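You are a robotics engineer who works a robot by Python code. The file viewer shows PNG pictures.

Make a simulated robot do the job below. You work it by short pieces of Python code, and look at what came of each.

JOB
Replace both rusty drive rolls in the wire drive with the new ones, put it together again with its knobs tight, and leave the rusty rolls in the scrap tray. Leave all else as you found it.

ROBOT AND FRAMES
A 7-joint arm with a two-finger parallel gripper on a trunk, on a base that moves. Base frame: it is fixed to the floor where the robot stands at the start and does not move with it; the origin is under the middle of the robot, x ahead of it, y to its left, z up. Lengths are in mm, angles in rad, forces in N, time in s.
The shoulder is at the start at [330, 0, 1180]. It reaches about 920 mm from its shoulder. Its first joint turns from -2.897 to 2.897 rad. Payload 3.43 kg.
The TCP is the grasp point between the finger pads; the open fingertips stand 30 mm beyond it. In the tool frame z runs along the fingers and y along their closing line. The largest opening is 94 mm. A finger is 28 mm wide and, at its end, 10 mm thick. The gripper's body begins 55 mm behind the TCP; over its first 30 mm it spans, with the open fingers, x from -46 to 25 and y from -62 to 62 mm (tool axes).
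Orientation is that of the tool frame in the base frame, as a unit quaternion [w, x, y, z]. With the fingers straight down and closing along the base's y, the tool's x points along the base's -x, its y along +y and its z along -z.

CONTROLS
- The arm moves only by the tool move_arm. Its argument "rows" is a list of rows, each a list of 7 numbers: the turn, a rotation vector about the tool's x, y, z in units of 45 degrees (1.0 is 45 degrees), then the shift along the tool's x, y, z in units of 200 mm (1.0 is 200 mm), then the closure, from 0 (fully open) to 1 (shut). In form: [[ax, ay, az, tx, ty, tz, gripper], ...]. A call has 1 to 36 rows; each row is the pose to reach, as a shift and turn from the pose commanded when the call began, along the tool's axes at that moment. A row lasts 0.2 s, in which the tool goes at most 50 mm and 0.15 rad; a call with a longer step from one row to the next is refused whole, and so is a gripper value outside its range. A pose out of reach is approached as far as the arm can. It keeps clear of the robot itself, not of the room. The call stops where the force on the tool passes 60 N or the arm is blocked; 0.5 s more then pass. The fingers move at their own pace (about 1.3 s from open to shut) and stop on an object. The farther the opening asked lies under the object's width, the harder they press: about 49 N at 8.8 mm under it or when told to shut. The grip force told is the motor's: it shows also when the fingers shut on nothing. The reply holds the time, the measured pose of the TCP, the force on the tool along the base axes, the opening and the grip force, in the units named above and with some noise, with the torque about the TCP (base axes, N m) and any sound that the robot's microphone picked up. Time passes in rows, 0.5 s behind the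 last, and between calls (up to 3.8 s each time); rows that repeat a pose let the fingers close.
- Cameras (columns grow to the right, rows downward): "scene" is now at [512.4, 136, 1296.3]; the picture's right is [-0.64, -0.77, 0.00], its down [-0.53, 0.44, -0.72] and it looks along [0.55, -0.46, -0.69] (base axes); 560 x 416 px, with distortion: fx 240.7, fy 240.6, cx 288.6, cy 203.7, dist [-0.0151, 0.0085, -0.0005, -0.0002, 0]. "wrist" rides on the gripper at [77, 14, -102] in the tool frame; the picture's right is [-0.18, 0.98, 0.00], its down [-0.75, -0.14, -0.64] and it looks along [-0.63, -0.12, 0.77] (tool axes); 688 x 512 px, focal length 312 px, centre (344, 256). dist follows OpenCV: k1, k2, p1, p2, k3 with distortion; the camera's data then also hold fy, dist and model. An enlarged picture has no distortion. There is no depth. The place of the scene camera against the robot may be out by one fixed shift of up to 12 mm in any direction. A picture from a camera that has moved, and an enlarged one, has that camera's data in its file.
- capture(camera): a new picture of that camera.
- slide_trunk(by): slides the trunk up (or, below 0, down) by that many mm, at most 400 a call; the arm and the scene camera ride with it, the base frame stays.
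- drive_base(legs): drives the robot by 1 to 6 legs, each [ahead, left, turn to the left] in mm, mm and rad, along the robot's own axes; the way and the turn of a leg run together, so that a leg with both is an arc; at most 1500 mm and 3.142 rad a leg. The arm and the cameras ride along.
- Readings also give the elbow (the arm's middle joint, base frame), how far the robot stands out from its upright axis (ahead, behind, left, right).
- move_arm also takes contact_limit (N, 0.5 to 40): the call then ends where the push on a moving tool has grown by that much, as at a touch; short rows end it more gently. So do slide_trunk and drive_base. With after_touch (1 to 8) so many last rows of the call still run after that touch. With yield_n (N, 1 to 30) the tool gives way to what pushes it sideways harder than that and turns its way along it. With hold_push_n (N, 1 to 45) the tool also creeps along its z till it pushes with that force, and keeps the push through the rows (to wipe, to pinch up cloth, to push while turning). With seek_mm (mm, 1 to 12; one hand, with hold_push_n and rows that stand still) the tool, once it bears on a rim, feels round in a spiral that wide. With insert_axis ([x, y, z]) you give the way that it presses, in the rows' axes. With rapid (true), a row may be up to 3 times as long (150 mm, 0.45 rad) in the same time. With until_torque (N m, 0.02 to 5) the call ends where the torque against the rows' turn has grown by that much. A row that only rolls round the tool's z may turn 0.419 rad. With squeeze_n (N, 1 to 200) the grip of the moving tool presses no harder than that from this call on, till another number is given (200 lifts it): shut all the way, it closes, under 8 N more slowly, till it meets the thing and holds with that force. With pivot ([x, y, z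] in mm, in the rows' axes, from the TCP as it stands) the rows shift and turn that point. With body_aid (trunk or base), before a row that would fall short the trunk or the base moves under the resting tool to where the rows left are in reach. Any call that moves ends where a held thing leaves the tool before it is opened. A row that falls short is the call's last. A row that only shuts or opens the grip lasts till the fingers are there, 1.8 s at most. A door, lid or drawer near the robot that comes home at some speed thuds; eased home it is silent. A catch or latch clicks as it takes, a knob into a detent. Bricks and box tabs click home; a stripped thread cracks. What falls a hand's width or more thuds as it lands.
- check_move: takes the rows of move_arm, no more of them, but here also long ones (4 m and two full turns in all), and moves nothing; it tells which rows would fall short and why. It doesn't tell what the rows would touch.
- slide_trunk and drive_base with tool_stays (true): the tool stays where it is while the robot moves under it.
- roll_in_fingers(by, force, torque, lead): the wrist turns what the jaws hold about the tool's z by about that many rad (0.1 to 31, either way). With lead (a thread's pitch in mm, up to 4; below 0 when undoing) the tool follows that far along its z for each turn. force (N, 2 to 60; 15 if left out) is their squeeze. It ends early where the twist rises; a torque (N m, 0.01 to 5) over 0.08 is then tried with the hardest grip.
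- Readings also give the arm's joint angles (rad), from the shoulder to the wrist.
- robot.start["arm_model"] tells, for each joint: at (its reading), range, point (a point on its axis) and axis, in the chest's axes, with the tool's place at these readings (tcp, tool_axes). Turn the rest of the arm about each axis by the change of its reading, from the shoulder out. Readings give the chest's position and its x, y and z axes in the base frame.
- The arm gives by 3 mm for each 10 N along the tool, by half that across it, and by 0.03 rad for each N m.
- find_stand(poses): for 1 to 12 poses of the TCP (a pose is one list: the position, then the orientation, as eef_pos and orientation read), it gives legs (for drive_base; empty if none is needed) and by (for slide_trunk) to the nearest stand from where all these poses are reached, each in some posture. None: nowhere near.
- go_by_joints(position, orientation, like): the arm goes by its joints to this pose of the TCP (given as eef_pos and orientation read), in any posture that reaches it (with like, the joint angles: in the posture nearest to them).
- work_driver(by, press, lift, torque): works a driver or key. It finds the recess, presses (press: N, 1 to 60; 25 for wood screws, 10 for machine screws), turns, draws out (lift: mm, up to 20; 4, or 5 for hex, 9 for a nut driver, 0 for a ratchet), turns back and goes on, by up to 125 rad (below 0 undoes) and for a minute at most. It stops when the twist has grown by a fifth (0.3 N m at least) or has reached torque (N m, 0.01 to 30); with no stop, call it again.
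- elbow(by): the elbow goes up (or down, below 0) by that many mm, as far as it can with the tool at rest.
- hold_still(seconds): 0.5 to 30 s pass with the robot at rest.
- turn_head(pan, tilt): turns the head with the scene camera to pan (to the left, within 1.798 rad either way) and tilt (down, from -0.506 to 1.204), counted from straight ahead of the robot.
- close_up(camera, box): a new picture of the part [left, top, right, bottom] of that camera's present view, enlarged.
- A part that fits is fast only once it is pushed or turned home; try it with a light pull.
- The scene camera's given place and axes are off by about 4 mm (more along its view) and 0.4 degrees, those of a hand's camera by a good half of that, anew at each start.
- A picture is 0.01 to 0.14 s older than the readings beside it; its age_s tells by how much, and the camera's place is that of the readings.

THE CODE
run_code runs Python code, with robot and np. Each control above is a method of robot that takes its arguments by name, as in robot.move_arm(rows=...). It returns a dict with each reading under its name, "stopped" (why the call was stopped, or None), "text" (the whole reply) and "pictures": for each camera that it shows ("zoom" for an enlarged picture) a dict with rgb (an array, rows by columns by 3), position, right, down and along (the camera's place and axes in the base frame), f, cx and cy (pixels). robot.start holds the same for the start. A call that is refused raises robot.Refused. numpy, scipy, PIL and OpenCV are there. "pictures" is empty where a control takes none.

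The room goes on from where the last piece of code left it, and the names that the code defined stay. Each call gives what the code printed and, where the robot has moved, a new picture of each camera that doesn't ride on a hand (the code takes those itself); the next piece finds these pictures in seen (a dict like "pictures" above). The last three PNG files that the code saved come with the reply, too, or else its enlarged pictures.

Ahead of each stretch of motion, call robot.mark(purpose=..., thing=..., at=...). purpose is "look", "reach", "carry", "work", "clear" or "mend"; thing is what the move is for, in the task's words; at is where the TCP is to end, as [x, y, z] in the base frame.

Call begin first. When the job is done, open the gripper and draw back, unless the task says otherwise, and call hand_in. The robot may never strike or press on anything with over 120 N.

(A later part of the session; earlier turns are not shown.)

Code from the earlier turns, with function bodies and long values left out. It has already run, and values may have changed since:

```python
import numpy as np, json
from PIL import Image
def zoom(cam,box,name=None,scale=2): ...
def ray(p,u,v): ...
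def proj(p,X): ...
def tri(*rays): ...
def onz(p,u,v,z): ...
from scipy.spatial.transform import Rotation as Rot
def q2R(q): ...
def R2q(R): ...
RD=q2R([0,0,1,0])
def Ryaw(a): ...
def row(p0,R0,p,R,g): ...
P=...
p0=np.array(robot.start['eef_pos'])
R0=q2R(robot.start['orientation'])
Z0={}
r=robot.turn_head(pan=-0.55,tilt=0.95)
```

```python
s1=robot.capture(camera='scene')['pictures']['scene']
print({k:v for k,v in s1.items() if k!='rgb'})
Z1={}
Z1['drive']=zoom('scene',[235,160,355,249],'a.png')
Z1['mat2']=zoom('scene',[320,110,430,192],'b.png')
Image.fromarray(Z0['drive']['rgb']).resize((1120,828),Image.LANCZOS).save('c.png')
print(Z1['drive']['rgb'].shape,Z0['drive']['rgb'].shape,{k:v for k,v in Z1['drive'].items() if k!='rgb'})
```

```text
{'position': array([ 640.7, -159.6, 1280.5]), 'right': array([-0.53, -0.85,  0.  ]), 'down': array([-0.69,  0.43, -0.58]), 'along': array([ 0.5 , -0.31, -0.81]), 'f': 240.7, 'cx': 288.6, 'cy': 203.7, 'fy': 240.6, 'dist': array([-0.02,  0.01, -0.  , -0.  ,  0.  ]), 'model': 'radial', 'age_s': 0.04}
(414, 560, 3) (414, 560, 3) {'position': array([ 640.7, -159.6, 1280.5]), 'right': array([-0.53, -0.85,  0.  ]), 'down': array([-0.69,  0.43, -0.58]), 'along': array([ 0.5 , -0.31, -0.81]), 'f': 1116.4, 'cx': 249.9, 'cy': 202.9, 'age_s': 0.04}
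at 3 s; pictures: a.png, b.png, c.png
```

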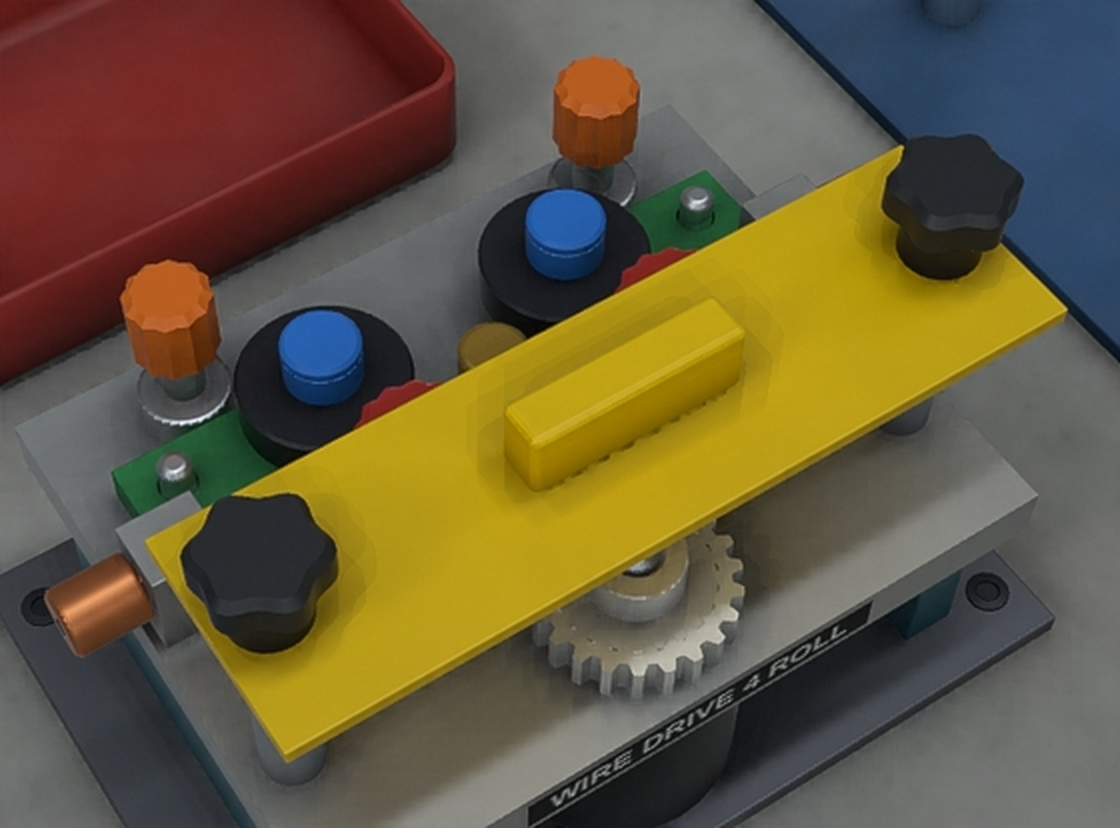

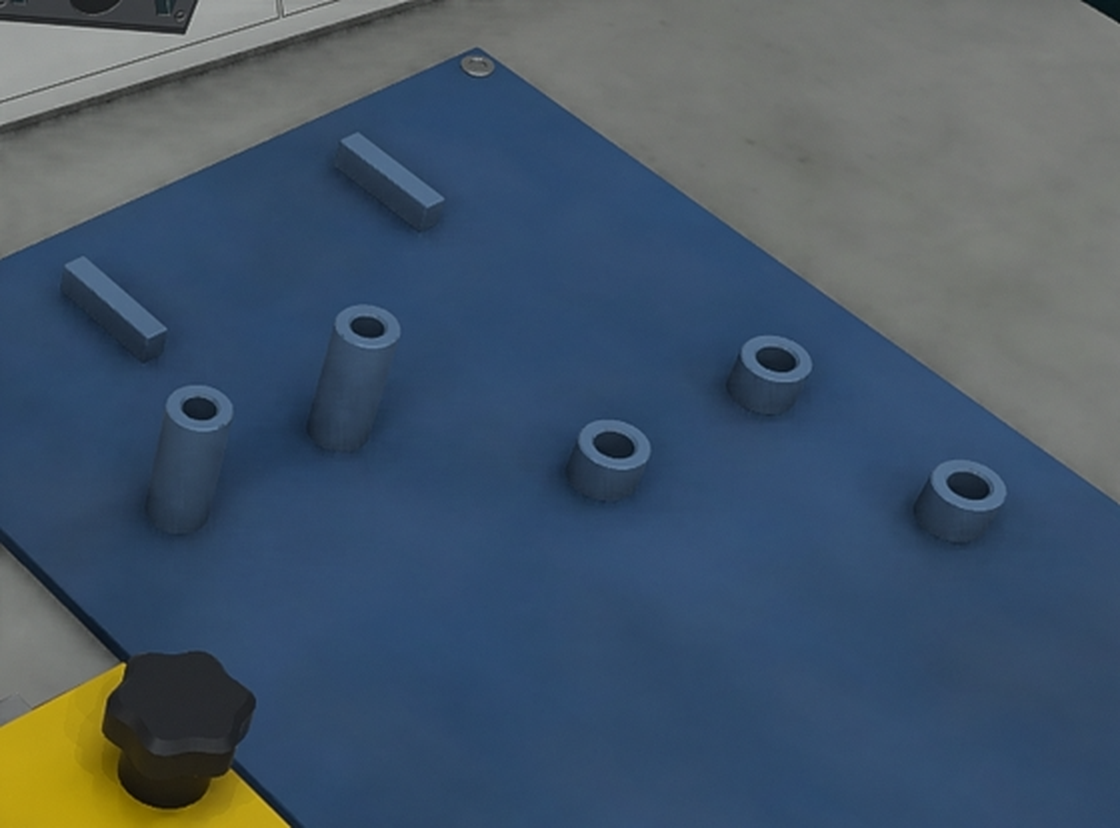

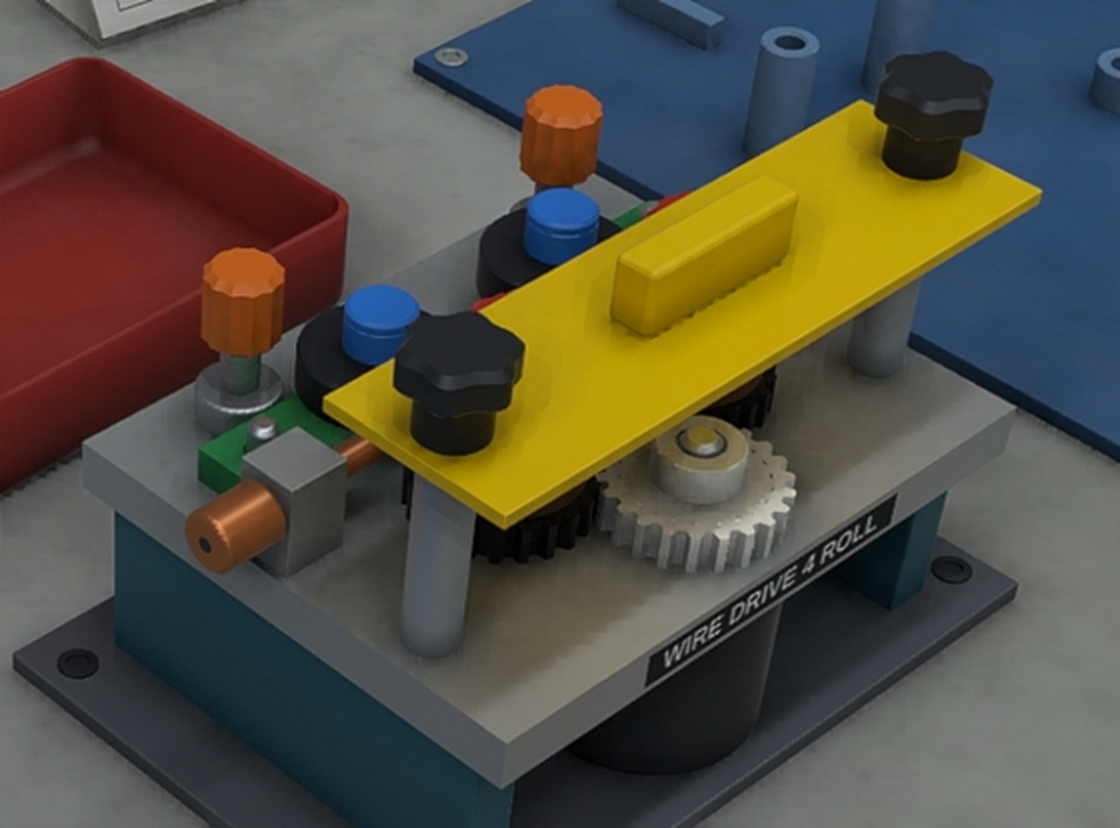

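```python
pts={'guard FL':((505,516),(288,752)),'guard BL':((324,398),(147,541)),'guard FR':((1042,188),(1067,312)),'guard BR':((862,100),(902,146)),
'knobL':((459,347),(258,548)),'knobR':((934,77),(954,174)),'blueL':((382,307),(321,341)),'blueR':((562,209),(566,216)),
'orL':((243,270),(168,290)),'orR':((563,105),(597,83)),'plate FR':((1016,408),(1038,494)),'plate BL':((83,443),(17,429)),
'bolt FR':((951,569),(987,590)),'pinL':((263,425),(175,463)),'handle FL':((652,279),(534,443)),'handle FR':((797,193),(746,332)),'handle BL':((614,262),(505,408))}
for n,(a,b) in pts.items():
    X,e=tri(ray(Z0['drive'],a[0]/2,a[1]/2),ray(Z1['drive'],b[0]/2,b[1]/2)); print(n,X,round(e[0],2))
Image.fromarray(Z0['mat2']['rgb']).resize((1120,828),Image.LANCZOS).save('c.png')
```

```text
guard FL [ 814.19 -223.42  923.32] 0.32
guard BL [ 866.73 -221.85  924.01] 0.18
guard FR [ 815.56 -402.54  927.62] 0.37
guard BR [ 869.08 -402.82  926.48] 0.59
knobL [ 840.86 -234.02  946.1 ] 0.37
knobR [ 843.92 -392.13  948.07] 0.44
blueL [ 907.77 -280.63  899.58] 0.41
blueR [ 909.67 -344.45  899.43] 0.45
orL [ 931.01 -256.8   908.27] 0.26
orR [ 932.22 -367.04  909.73] 0.35
plate FR [ 809.59 -406.07  865.89] 0.77
plate BL [ 946.58 -220.42  865.52] 0.03
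bolt FR [ 819.95 -414.17  802.93] 0.7
pinL [ 907.37 -243.06  882.92] 0.23
handle FL [ 837.22 -289.59  940.58] 0.57
handle FR [ 836.79 -336.84  942.78] 0.19
handle BL [ 847.93 -289.72  939.2 ] 0.32
at 3 s; pictures: c.png
```

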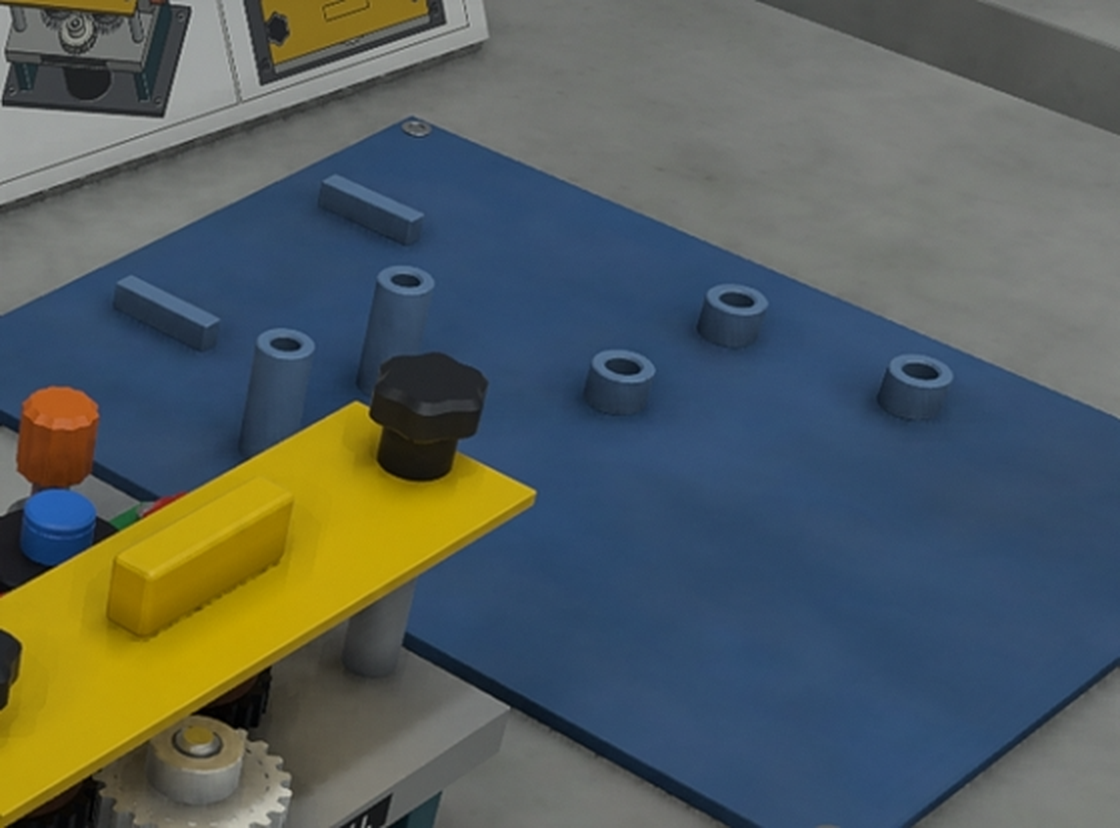

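```python
pts={'rivet':((416,128),(478,66)),'t1':((286,344),(199,408)),'t2':((405,280),(367,326)),'s1':((623,367),(614,444)),'s2':((736,299),(776,359)),'s3':((920,371),(968,485)),
'bar1 a':((132,276),(81,257)),'bar1 b':((219,319),(166,330)),'bar1 c':((203,329),(147,340)),'bar2 a':((337,175),(357,133)),'bar2 b':((423,213),(444,199)),'bar2 c':((408,221),(427,208))}
for n,(a,b) in pts.items():
    X,e=tri(ray(Z0['mat2'],a[0]/2,a[1]/2),ray(Z1['mat2'],b[0]/2,b[1]/2)); print(n,X,round(e[0],2))
Z1['mat1a']=zoom('scene',[70,225,170,299],'a.png')
Z1['mat1b']=zoom('scene',[95,315,188,384],'b.png')
Z1['tray']=zoom('scene',[195,135,295,209],'c.png')
```

```text
rivet [1093.73 -744.51  807.58] 0.22
t1 [ 984.29 -532.47  843.92] 0.54
t2 [ 986.03 -592.26  843.85] 0.44
s1 [ 933.23 -644.42  816.85] 0.66
s2 [ 933.78 -707.28  818.41] 0.43
s3 [ 870.12 -715.08  817.04] 0.67
bar1 a [1075.36 -567.16  817.04] 0.71
bar1 b [1037.75 -569.11  816.03] 0.19
bar1 c [1039.71 -564.14  813.24] 0.1
bar2 a [1077.33 -676.04  817.59] 0.71
bar2 b [1039.53 -677.35  817.22] 0.17
bar2 c [1041.43 -672.68  814.82] 0.15
at 3 s; pictures: a.png, b.png, c.png
```

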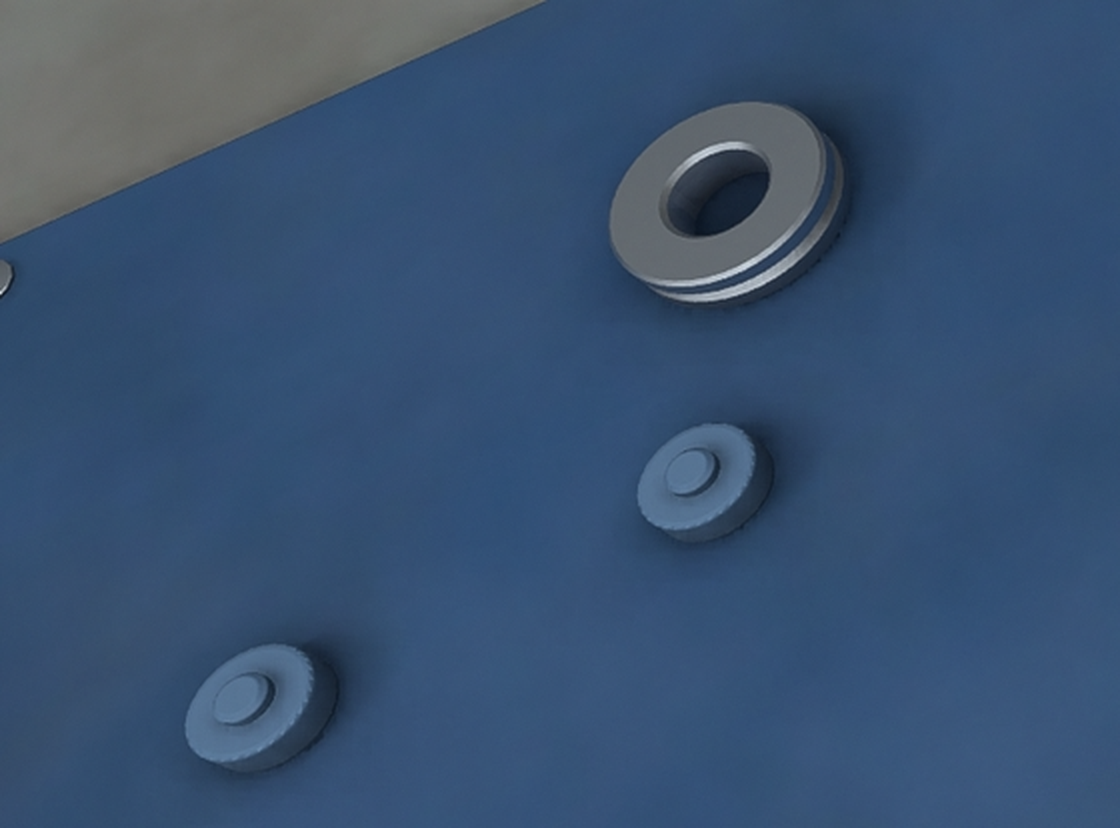

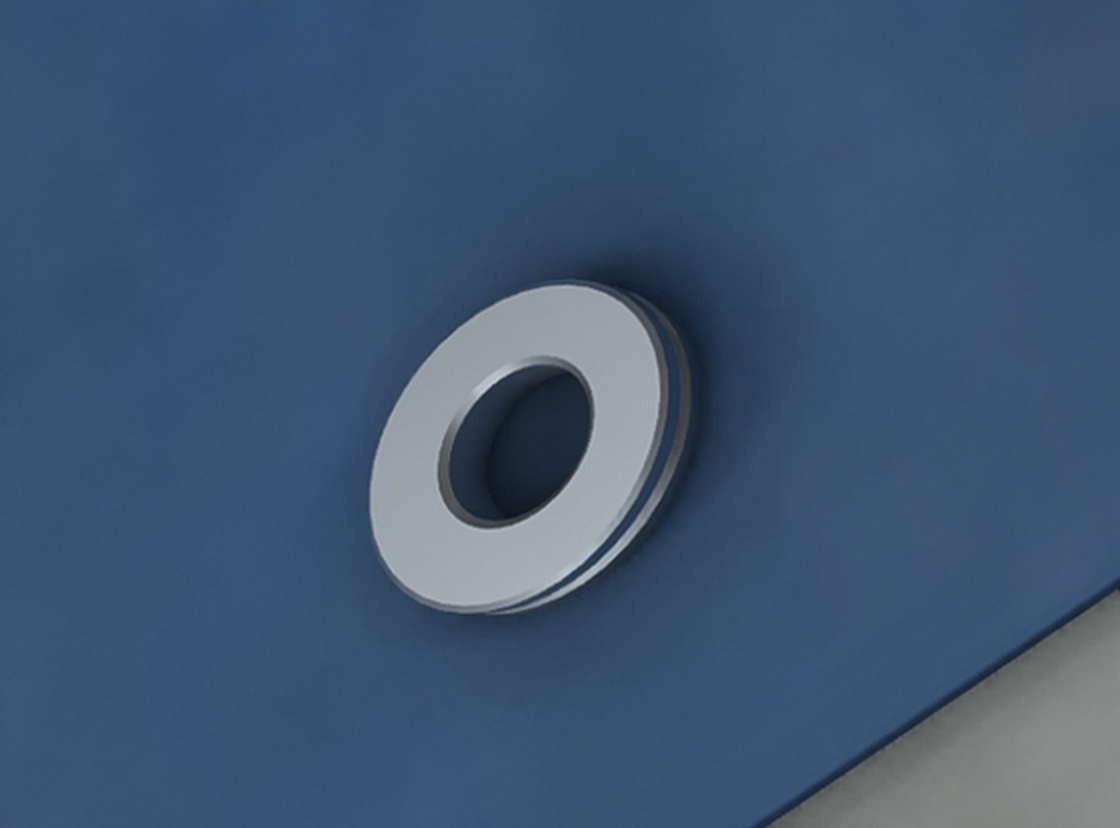

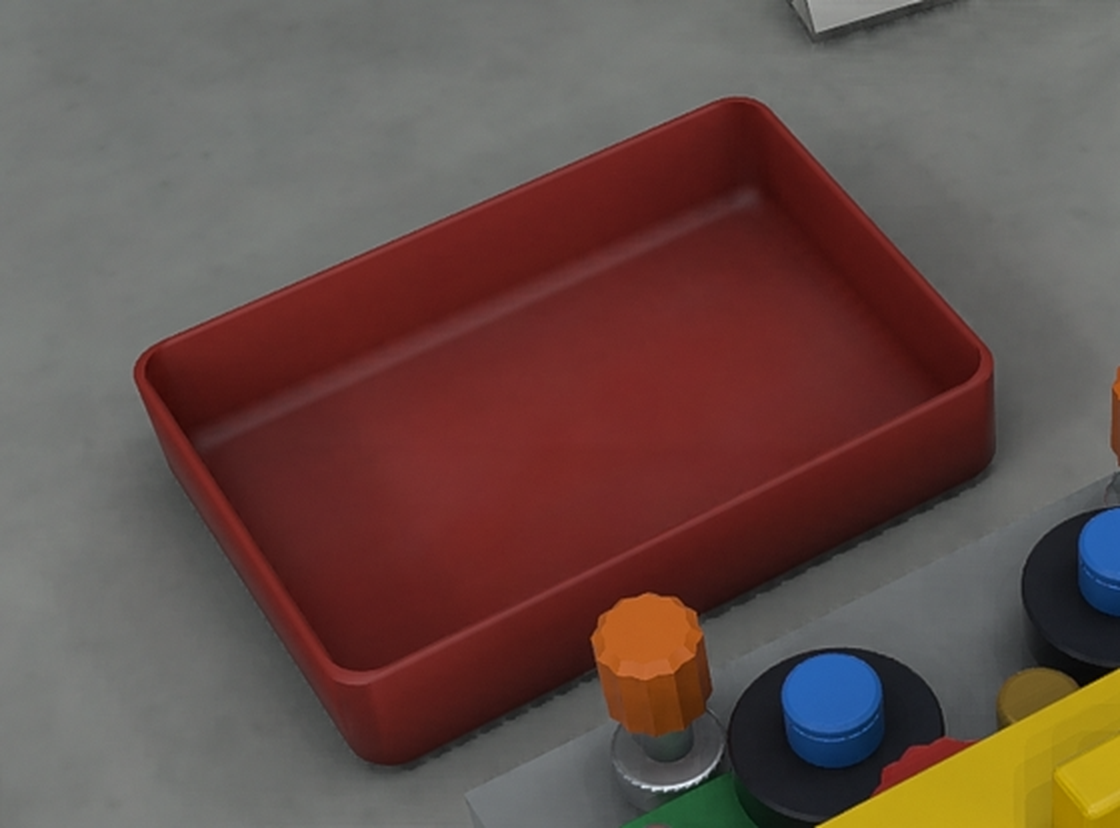

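```python
for n,k,a,b in [('roll2','mat1a',(307,126),(716,189)),('peg2','mat1a',(331,214),(689,470)),('peg1','mat1a',(171,303),(240,699)),('roll1','mat1b',(273,219),(516,442)),
  ('tray BL','tray',(73,187),(138,366)),('tray FL','tray',(200,279),(352,683)),('tray FR','tray',(414,162),(992,362)),('tray BR','tray',(284,89),(742,97))]:
    X,e=tri(ray(Z0[k],*a),ray(Z1[k],b[0]/2,b[1]/2)); print(n,X,round(e[0],2))
print(onz(Z1['mat1b'],370/2,500/2,814),onz(Z1['mat1b'],662/2,385/2,814))
print(np.linalg.norm(onz(Z1['mat1b'],370/2,500/2,814)-onz(Z1['mat1b'],662/2,385/2,814)),np.linalg.norm(onz(Z1['mat1b'],447/2,470/2,814)-onz(Z1['mat1b'],593/2,412/2,814)))
print('knob dia',np.linalg.norm(onz(Z1['drive'],181/2,570/2,945)-onz(Z1['drive'],337/2,545/2,945)))
```

```text
roll2 [1015.9    -0.11  812.79] 0.12
peg2 [960.85  16.5  810.79] 0.08
peg1 [959.3   91.26 810.38] 0.17
roll1 [800.51  37.2  811.32] 0.36
tray BL [1120.86 -211.48  834.09] 0.52
tray FL [1010.64 -217.12  831.46] 0.39
tray FR [1018.28 -379.48  832.71] 0.53
tray BR [1129.34 -373.42  833.31] 0.35
[803.47  54.83 814.  ] [796.25  17.35 814.  ]
38.1731676419689 19.096359392427544
knob dia 27.69298944383319
at 3 s; pictures: none, as the robot has not moved
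```

```python
for i in range(3):
    r=robot.capture(camera='wrist'); w=r['pictures']['wrist']
    print(r.keys() if i==0 else '',w['position'],np.round(w['along'],5).tolist(),np.round(w['right'],5).tolist())
print(r['text'])
from scipy.spatial.transform import Slerp
LAST={'p':np.array([485.4,-724.1,1113.3]),'R':q2R([0,0.003,1,0]),'g':0.0}
def upd(r):
    LAST['p']=np.array(r['eef_pos'],float); LAST['R']=q2R(r['orientation']); LAST['r']=r
    return r
def brief(r):
    R=q2R(r['orientation']); rv=(R*RD.inv()).as_rotvec()
    zt=R.apply([0,0,1]); yaw=np.arctan2(*(-R.apply([1,0,0]))[[1,0]])
    extra={k:v for k,v in r.items() if k not in ('stopped','text','clock','eef_pos','orientation','ft_force','torque','gripper_width','finger_force','joint angles','elbow','trunk travel left (down, up)','robot x, y, heading','stands out','chest position','chest axes','head pan, tilt','pictures')}
    print('t',r['clock'],'p',r['eef_pos'],'yaw %.3f tilt %.4f %.4f'%(yaw,zt[0],zt[1]),'F',r['ft_force'],'T',r['torque'],'w',r['gripper_width'],'ff',r['finger_force'],'\n   q',r['joint angles'],'chest',r['chest position'],'stop:',r['stopped'],extra if extra else '')
def gw(w): return float(np.clip(1-w/94,0,1))
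def curve(pts,rad):
    pts=[np.array(p,float) for p in pts]; out=[pts[0]]
    for i in range(1,len(pts)-1):
        a,b,c=pts[i-1],pts[i],pts[i+1]; la=np.linalg.norm(b-a); lc=np.linalg.norm(c-b)
        if la<1e-6 or lc<1e-6: continue
        ra=min(rad,la*(0.5 if i>1 else 0.7)); rc=min(rad,lc*(0.5 if i<len(pts)-2 else 0.7))
        s=b+(a-b)/la*ra; e=b+(c-b)/lc*rc
        for t in np.linspace(0,1,15): out.append((1-t)**2*s+2*t*(1-t)*b+t*t*e)
    out.append(pts[-1]); out=np.array(out)
    s=np.r_[0,np.cumsum(np.linalg.norm(np.diff(out,axis=0),axis=1))]
    return out,s
def plan(wps,R=None,g=None,v=42,rad=40,rspan=(0,1),gspan=(0,0.7),tail=0,acc=14):
    p0,R0,g0=LAST['p'],LAST['R'],LAST['g']
    R=R0 if R is None else R; g=g0 if g is None else g
    C,s=curve([p0]+list(wps),rad); L=s[-1]
    ang=(R0.inv()*R).magnitude(); sl=Slerp([0,1],Rot.concatenate([R0,R]))
    for n in range(1,60):
        k=np.arange(n)+0.5; w=np.minimum(1,np.minimum(k+0.3,n-k+0.3)*acc/v); u=np.cumsum(w)/w.sum()
        fr=np.clip((u-rspan[0])/(rspan[1]-rspan[0]),0,1)
        if np.max(np.diff(np.r_[0,u]))*L<=min(v,acc*n/1.5+1e-9 if n<4 else v) and np.max(np.diff(np.r_[0,fr]))*ang<=0.14: break
    rows=[]
    for ui,f in zip(u,fr):
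        p=np.array([np.interp(ui*L,s,C[:,j]) for j in range(3)])
        gi=g0+(g-g0)*np.clip((ui-gspan[0])/(gspan[1]-gspan[0]),0,1)
        rows.append(row(p0,R0,p,sl(f),gi))
    rows+= [rows[-1]]*tail
    return rows,g
def go(wps,R=None,g=None,check=True,kw={},**k):
    rows,g=plan(wps,R,g,**k)
    if check:
        t=robot.check_move(rows=rows)['text']
        if 'every row' not in t: print('NOT MOVED',t); return None
    r=upd(robot.move_arm(rows=rows,**kw)); LAST['g']=g; brief(r); return r
rows,g=plan([(700,-620,1085),(835,-440,1070)],RD,gw(50))
print(len(rows),robot.check_move(rows=rows)['text'])
```

```text
dict_keys(['stopped', 'text', 'taken', 'pictures']) [ 408.8 -709.2 1214.9] [0.6311, -0.1217, -0.7662] [0.1892, 0.9819, -0.0003]
 [ 408.8 -709.2 1214.9] [0.6311, -0.1217, -0.7662] [0.1892, 0.9819, -0.0003]
 [ 408.8 -709.2 1214.9] [0.6311, -0.1217, -0.7662] [0.1892, 0.9819, -0.0003]
taken
14 every row is in reach
at 3 s; pictures: scene
```

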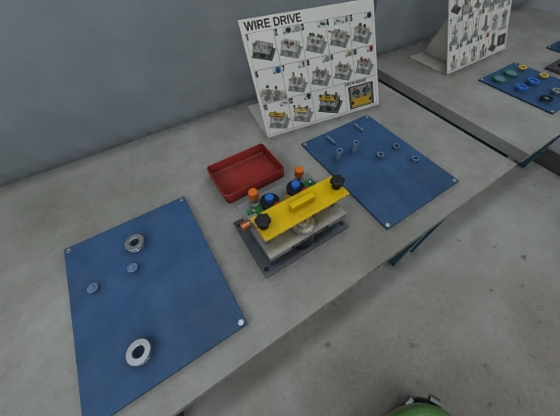

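```python
robot.mark(purpose='reach',thing='right black knob',at=[844,-392,968])
r=go([(700,-600,1090),(820,-445,1050)],RD,gw(50))
W={}
def wrist(name=None,scale=2):
    w=robot.capture(camera='wrist')['pictures']['wrist']
    if name: Image.fromarray(w['rgb']).resize((int(688*scale),int(512*scale)),Image.LANCZOS).save(name)
    return w
W['a']=wrist('a.png')
```

```text
t 6.9 p [819.3, -444.7, 1049.8] yaw 0.002 tilt -0.0000 0.0020 F [-0.2, 0.4, -0.3] T [-0.02, -0.02, 0.01] w 50.5 ff 0.1 
   q [1.415, 1.894, -1.475, 2.384, 1.864, -1.401, 0.949] chest [459.7, -311.6, 1179.6] stop: None {"joints allow a turn about the tool's z of": [1.571, -4.014]}
at 7 s; pictures: scene, a.png
```

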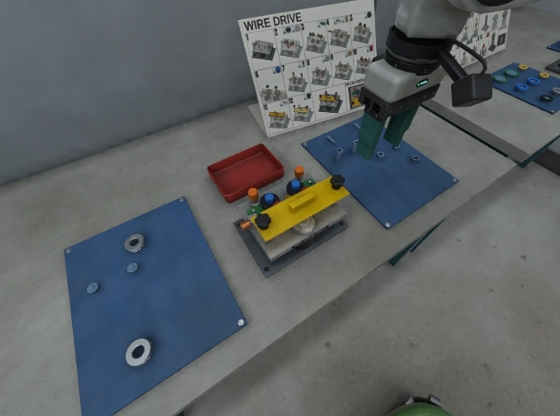

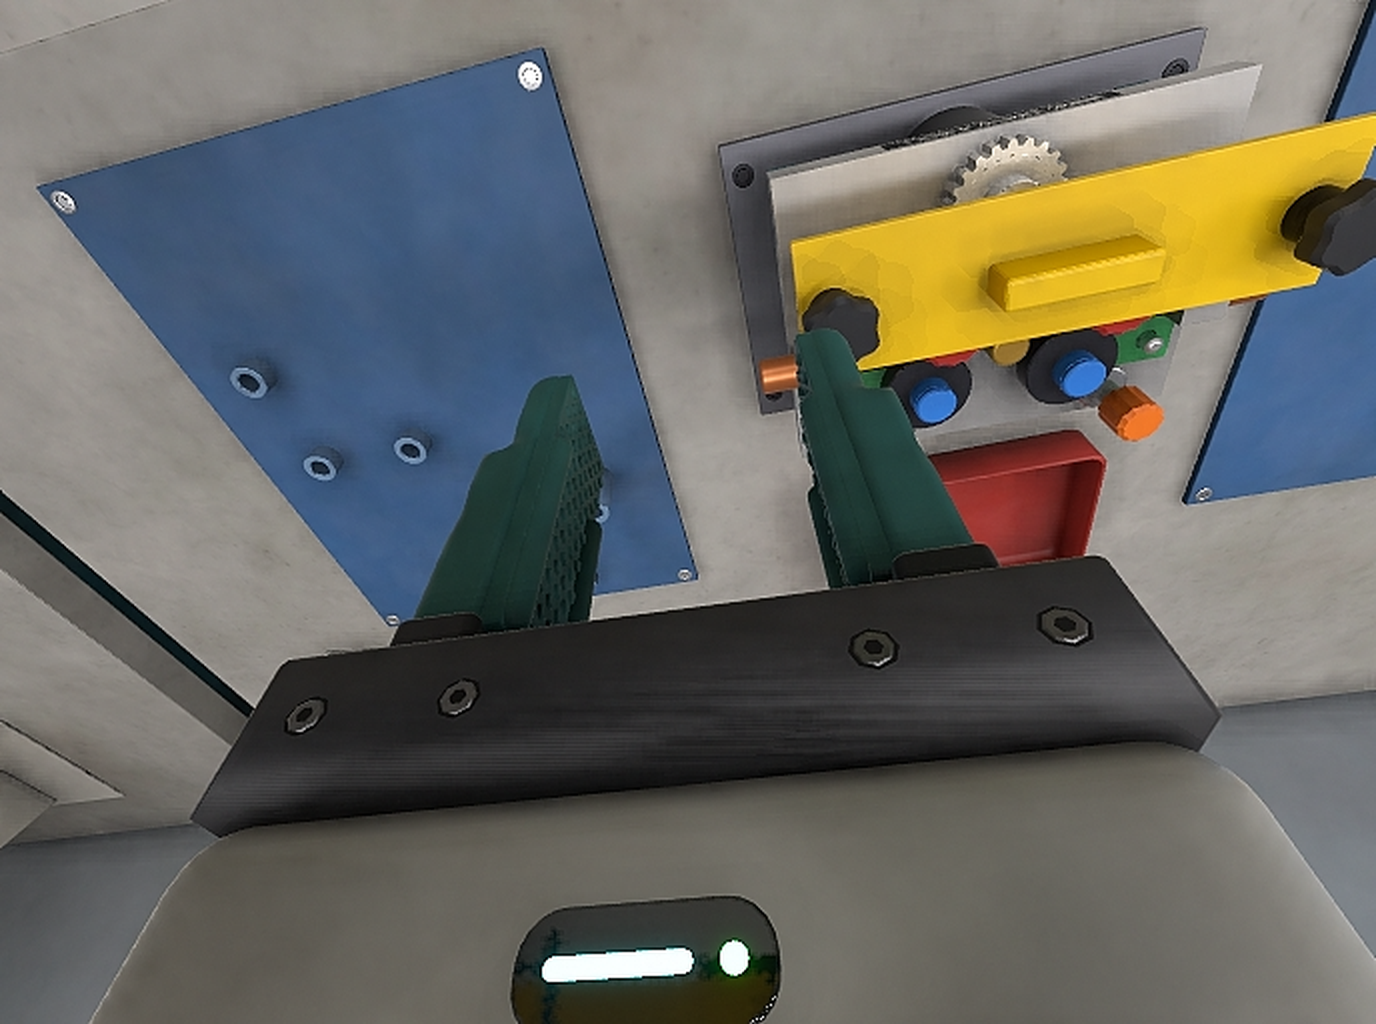

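```python
W['a_drive']=zoom('wrist',[350,10,688,262],'a.png')
W['a_knob']=zoom('wrist',[365,105,480,191],'b.png')
W['a_mat']=zoom('wrist',[0,10,360,278],'c.png')
S={'guard FL':(814.19,-223.42,923.32),'guard FR':(815.56,-402.54,927.62),'knobR':(843.92,-392.13,948.07),'blueL':(907.77,-280.63,899.58),'blueR':(909.67,-344.45,899.43),'orL':(931.01,-256.8,908.27),'plate FR':(809.59,-406.07,865.89),'bolt FR':(819.95,-414.17,802.93),'s3':(870.12,-715.08,817.04)}
for k,X in S.items(): print(k,proj(W['a'],X)*2)
print({k:v for k,v in W['a_drive'].items() if k!='rgb'},W['a_drive']['rgb'].shape)
```

```text
guard FL [1378.99  123.54]
guard FR [808.93 239.98]
knobR [852.78 336.83]
blueL [1084.57  380.68]
blueR [937.9  406.64]
orL [1137.67  426.34]
plate FR [777.43 181.09]
bolt FR [749.53 177.4 ]
s3 [257.27 377.08]
{'position': array([ 743.2, -431.5, 1152.4]), 'right': array([ 0.18,  0.98, -0.  ]), 'down': array([ 0.75, -0.14,  0.64]), 'along': array([ 0.63, -0.12, -0.77]), 'f': 633.3, 'cx': -10.9, 'cy': 499.8, 'age_s': 0.045} (512, 688, 3)
at 7 s; pictures: a.png, b.png, c.png
```

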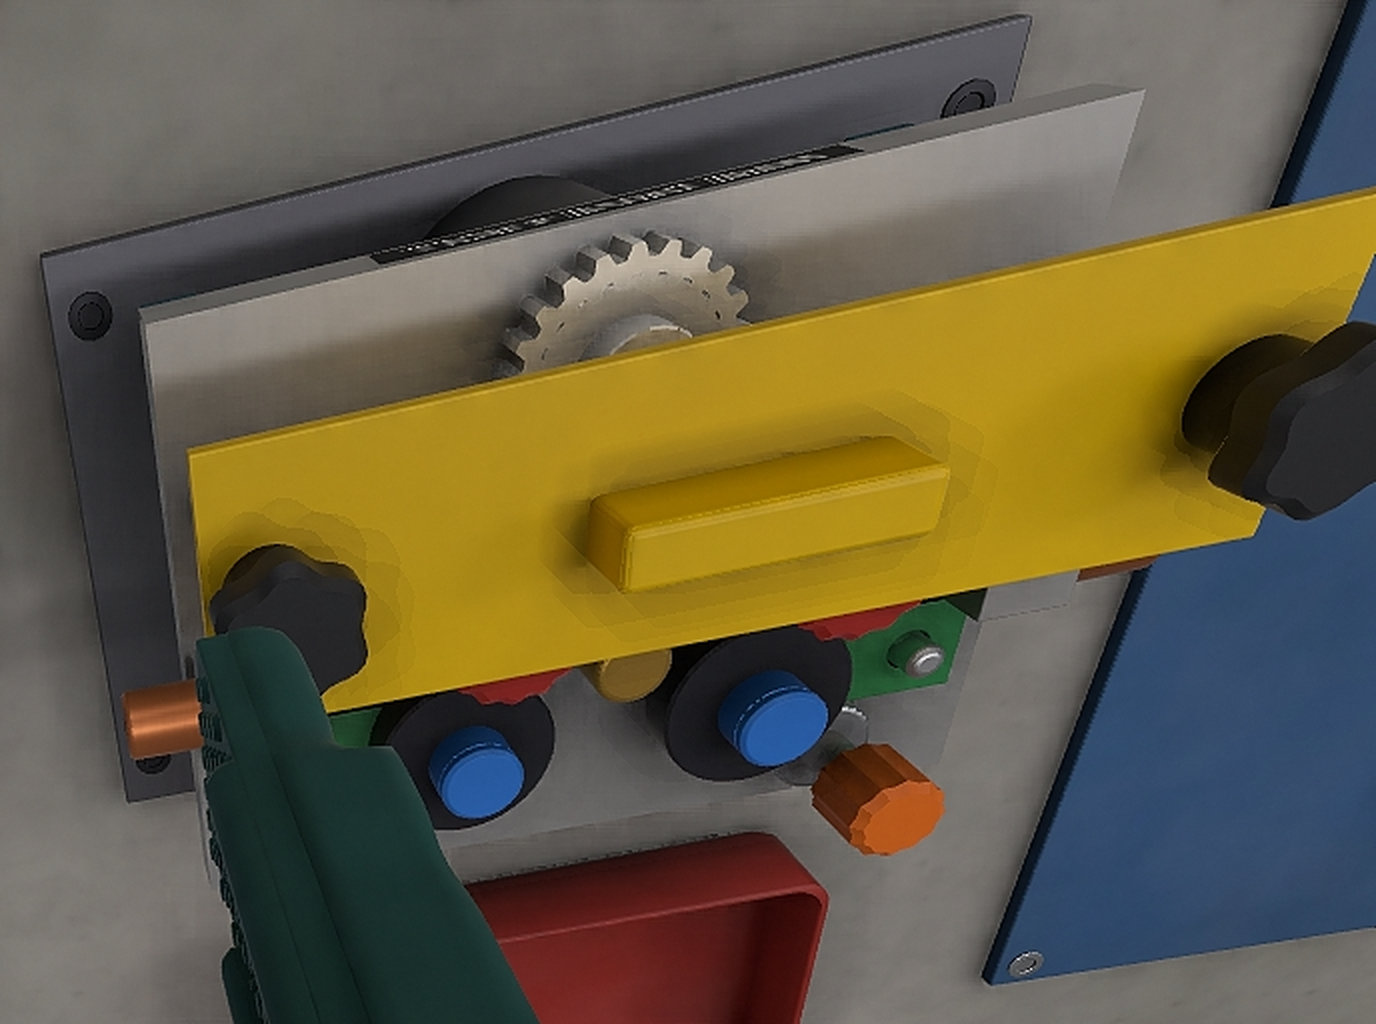

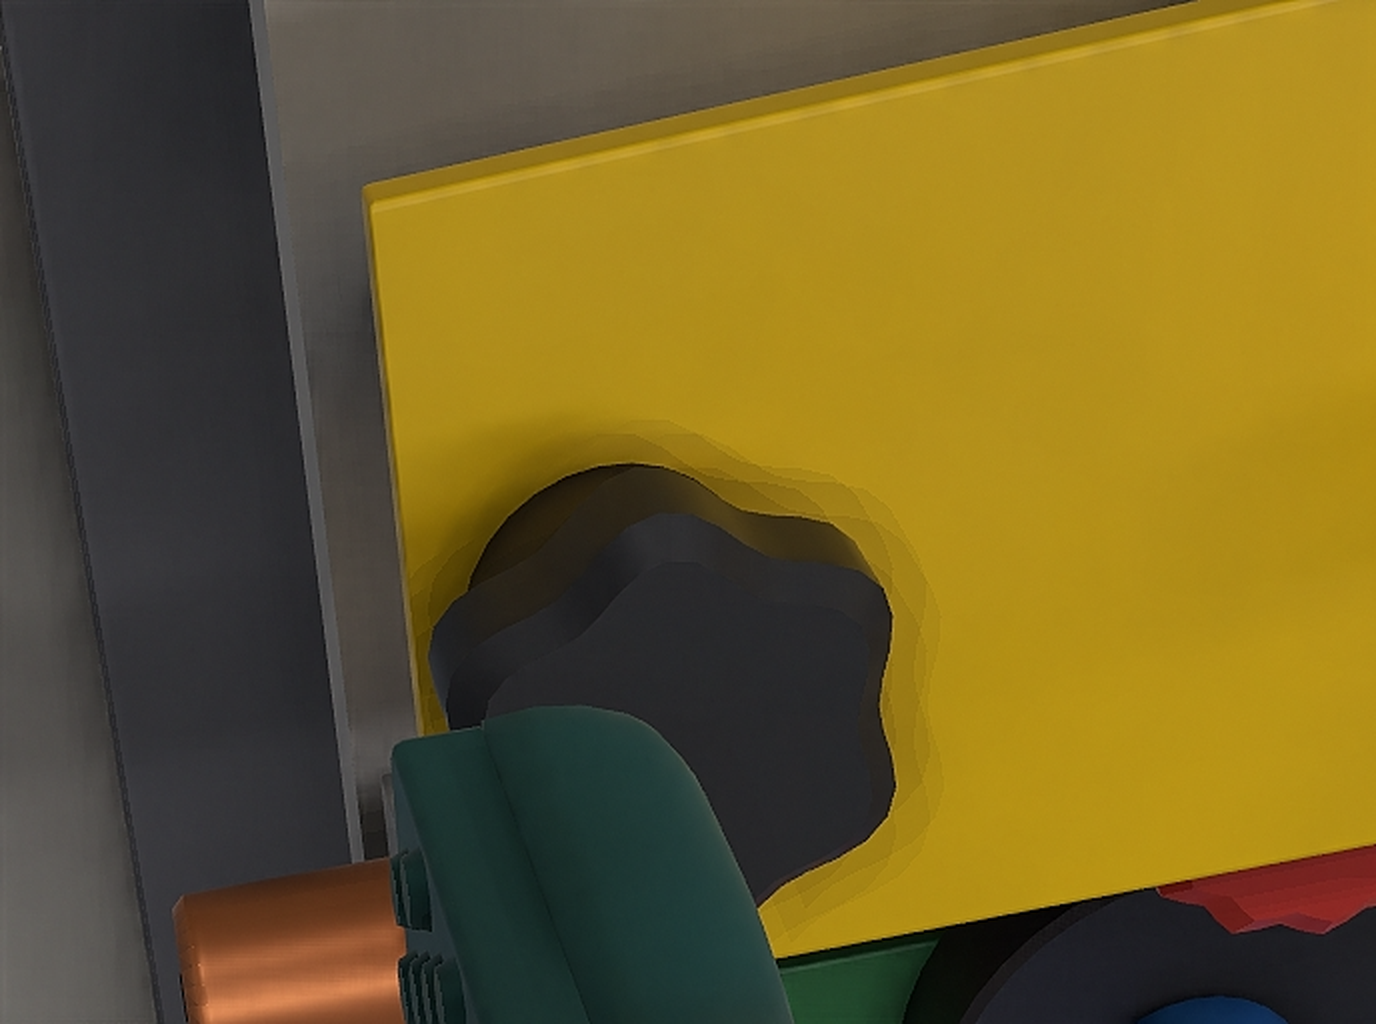

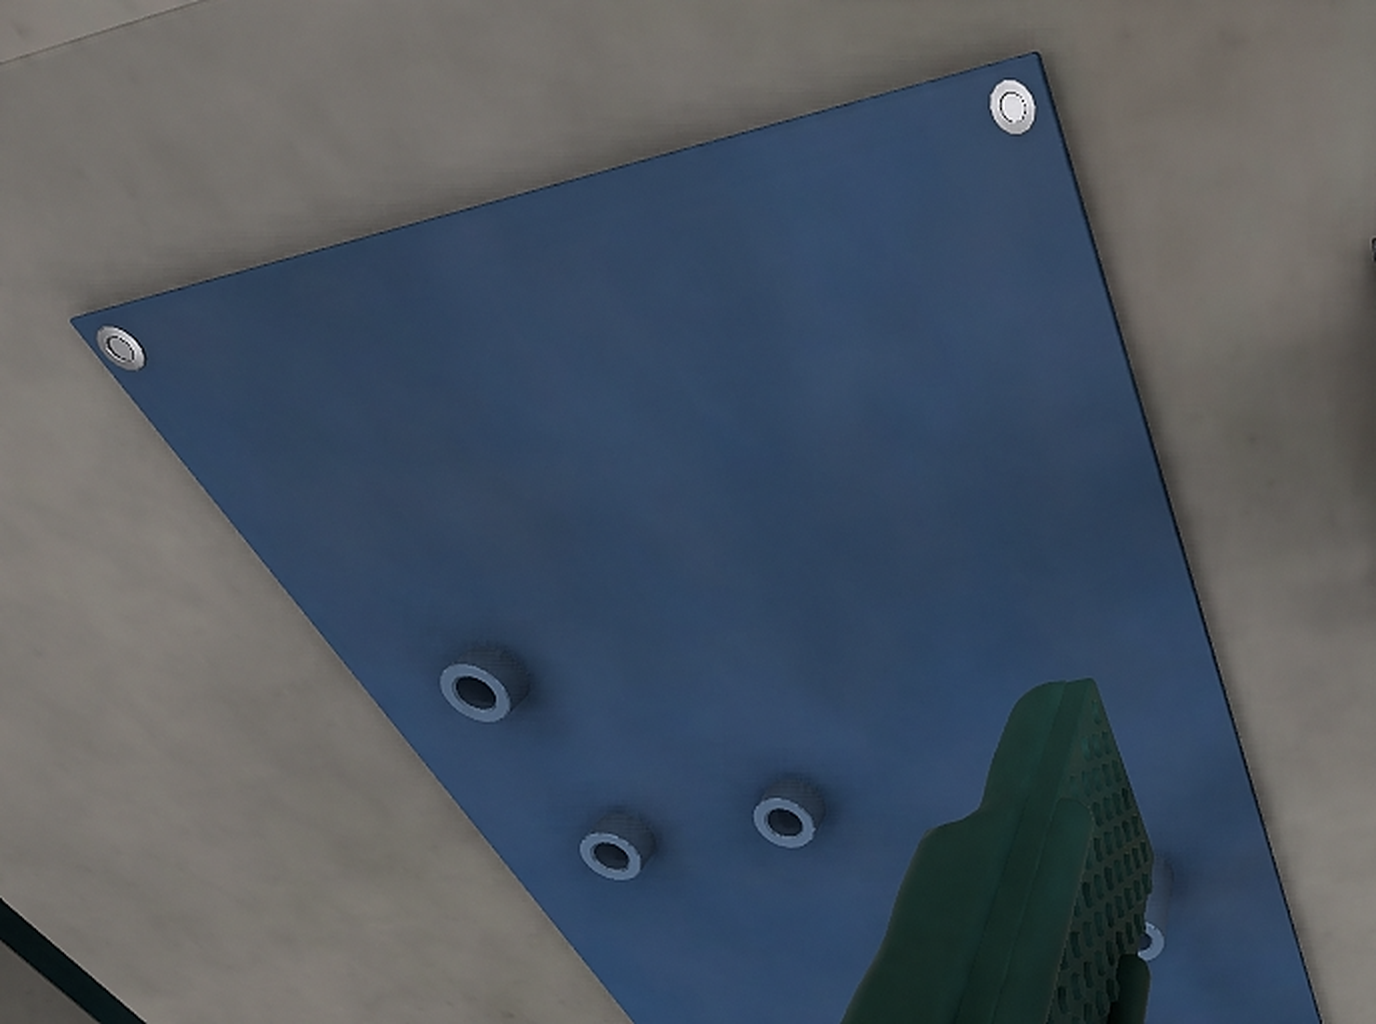

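```python
r=go([(840,-396,1003)],RD,v=30)
W['b']=wrist('c.png')
W['b_knob']=zoom('wrist',[280,95,420,199],'b.png')
W['b_drive']=zoom('wrist',[270,0,688,311],'a.png')
```

```text
t 8.6 p [840.3, -396.8, 1003.7] yaw 0.002 tilt -0.0000 0.0020 F [-0.2, -0.3, 0.4] T [0.03, -0.03, -0.04] w 50.5 ff 0.0 
   q [1.25, 1.845, -1.618, 2.391, 1.728, -1.339, 1.108] chest [459.6, -311.6, 1179.9] stop: None {"joints allow a turn about the tool's z of": [1.92, -4.014]}
at 9 s; pictures: scene, c.png, b.png, a.png
```

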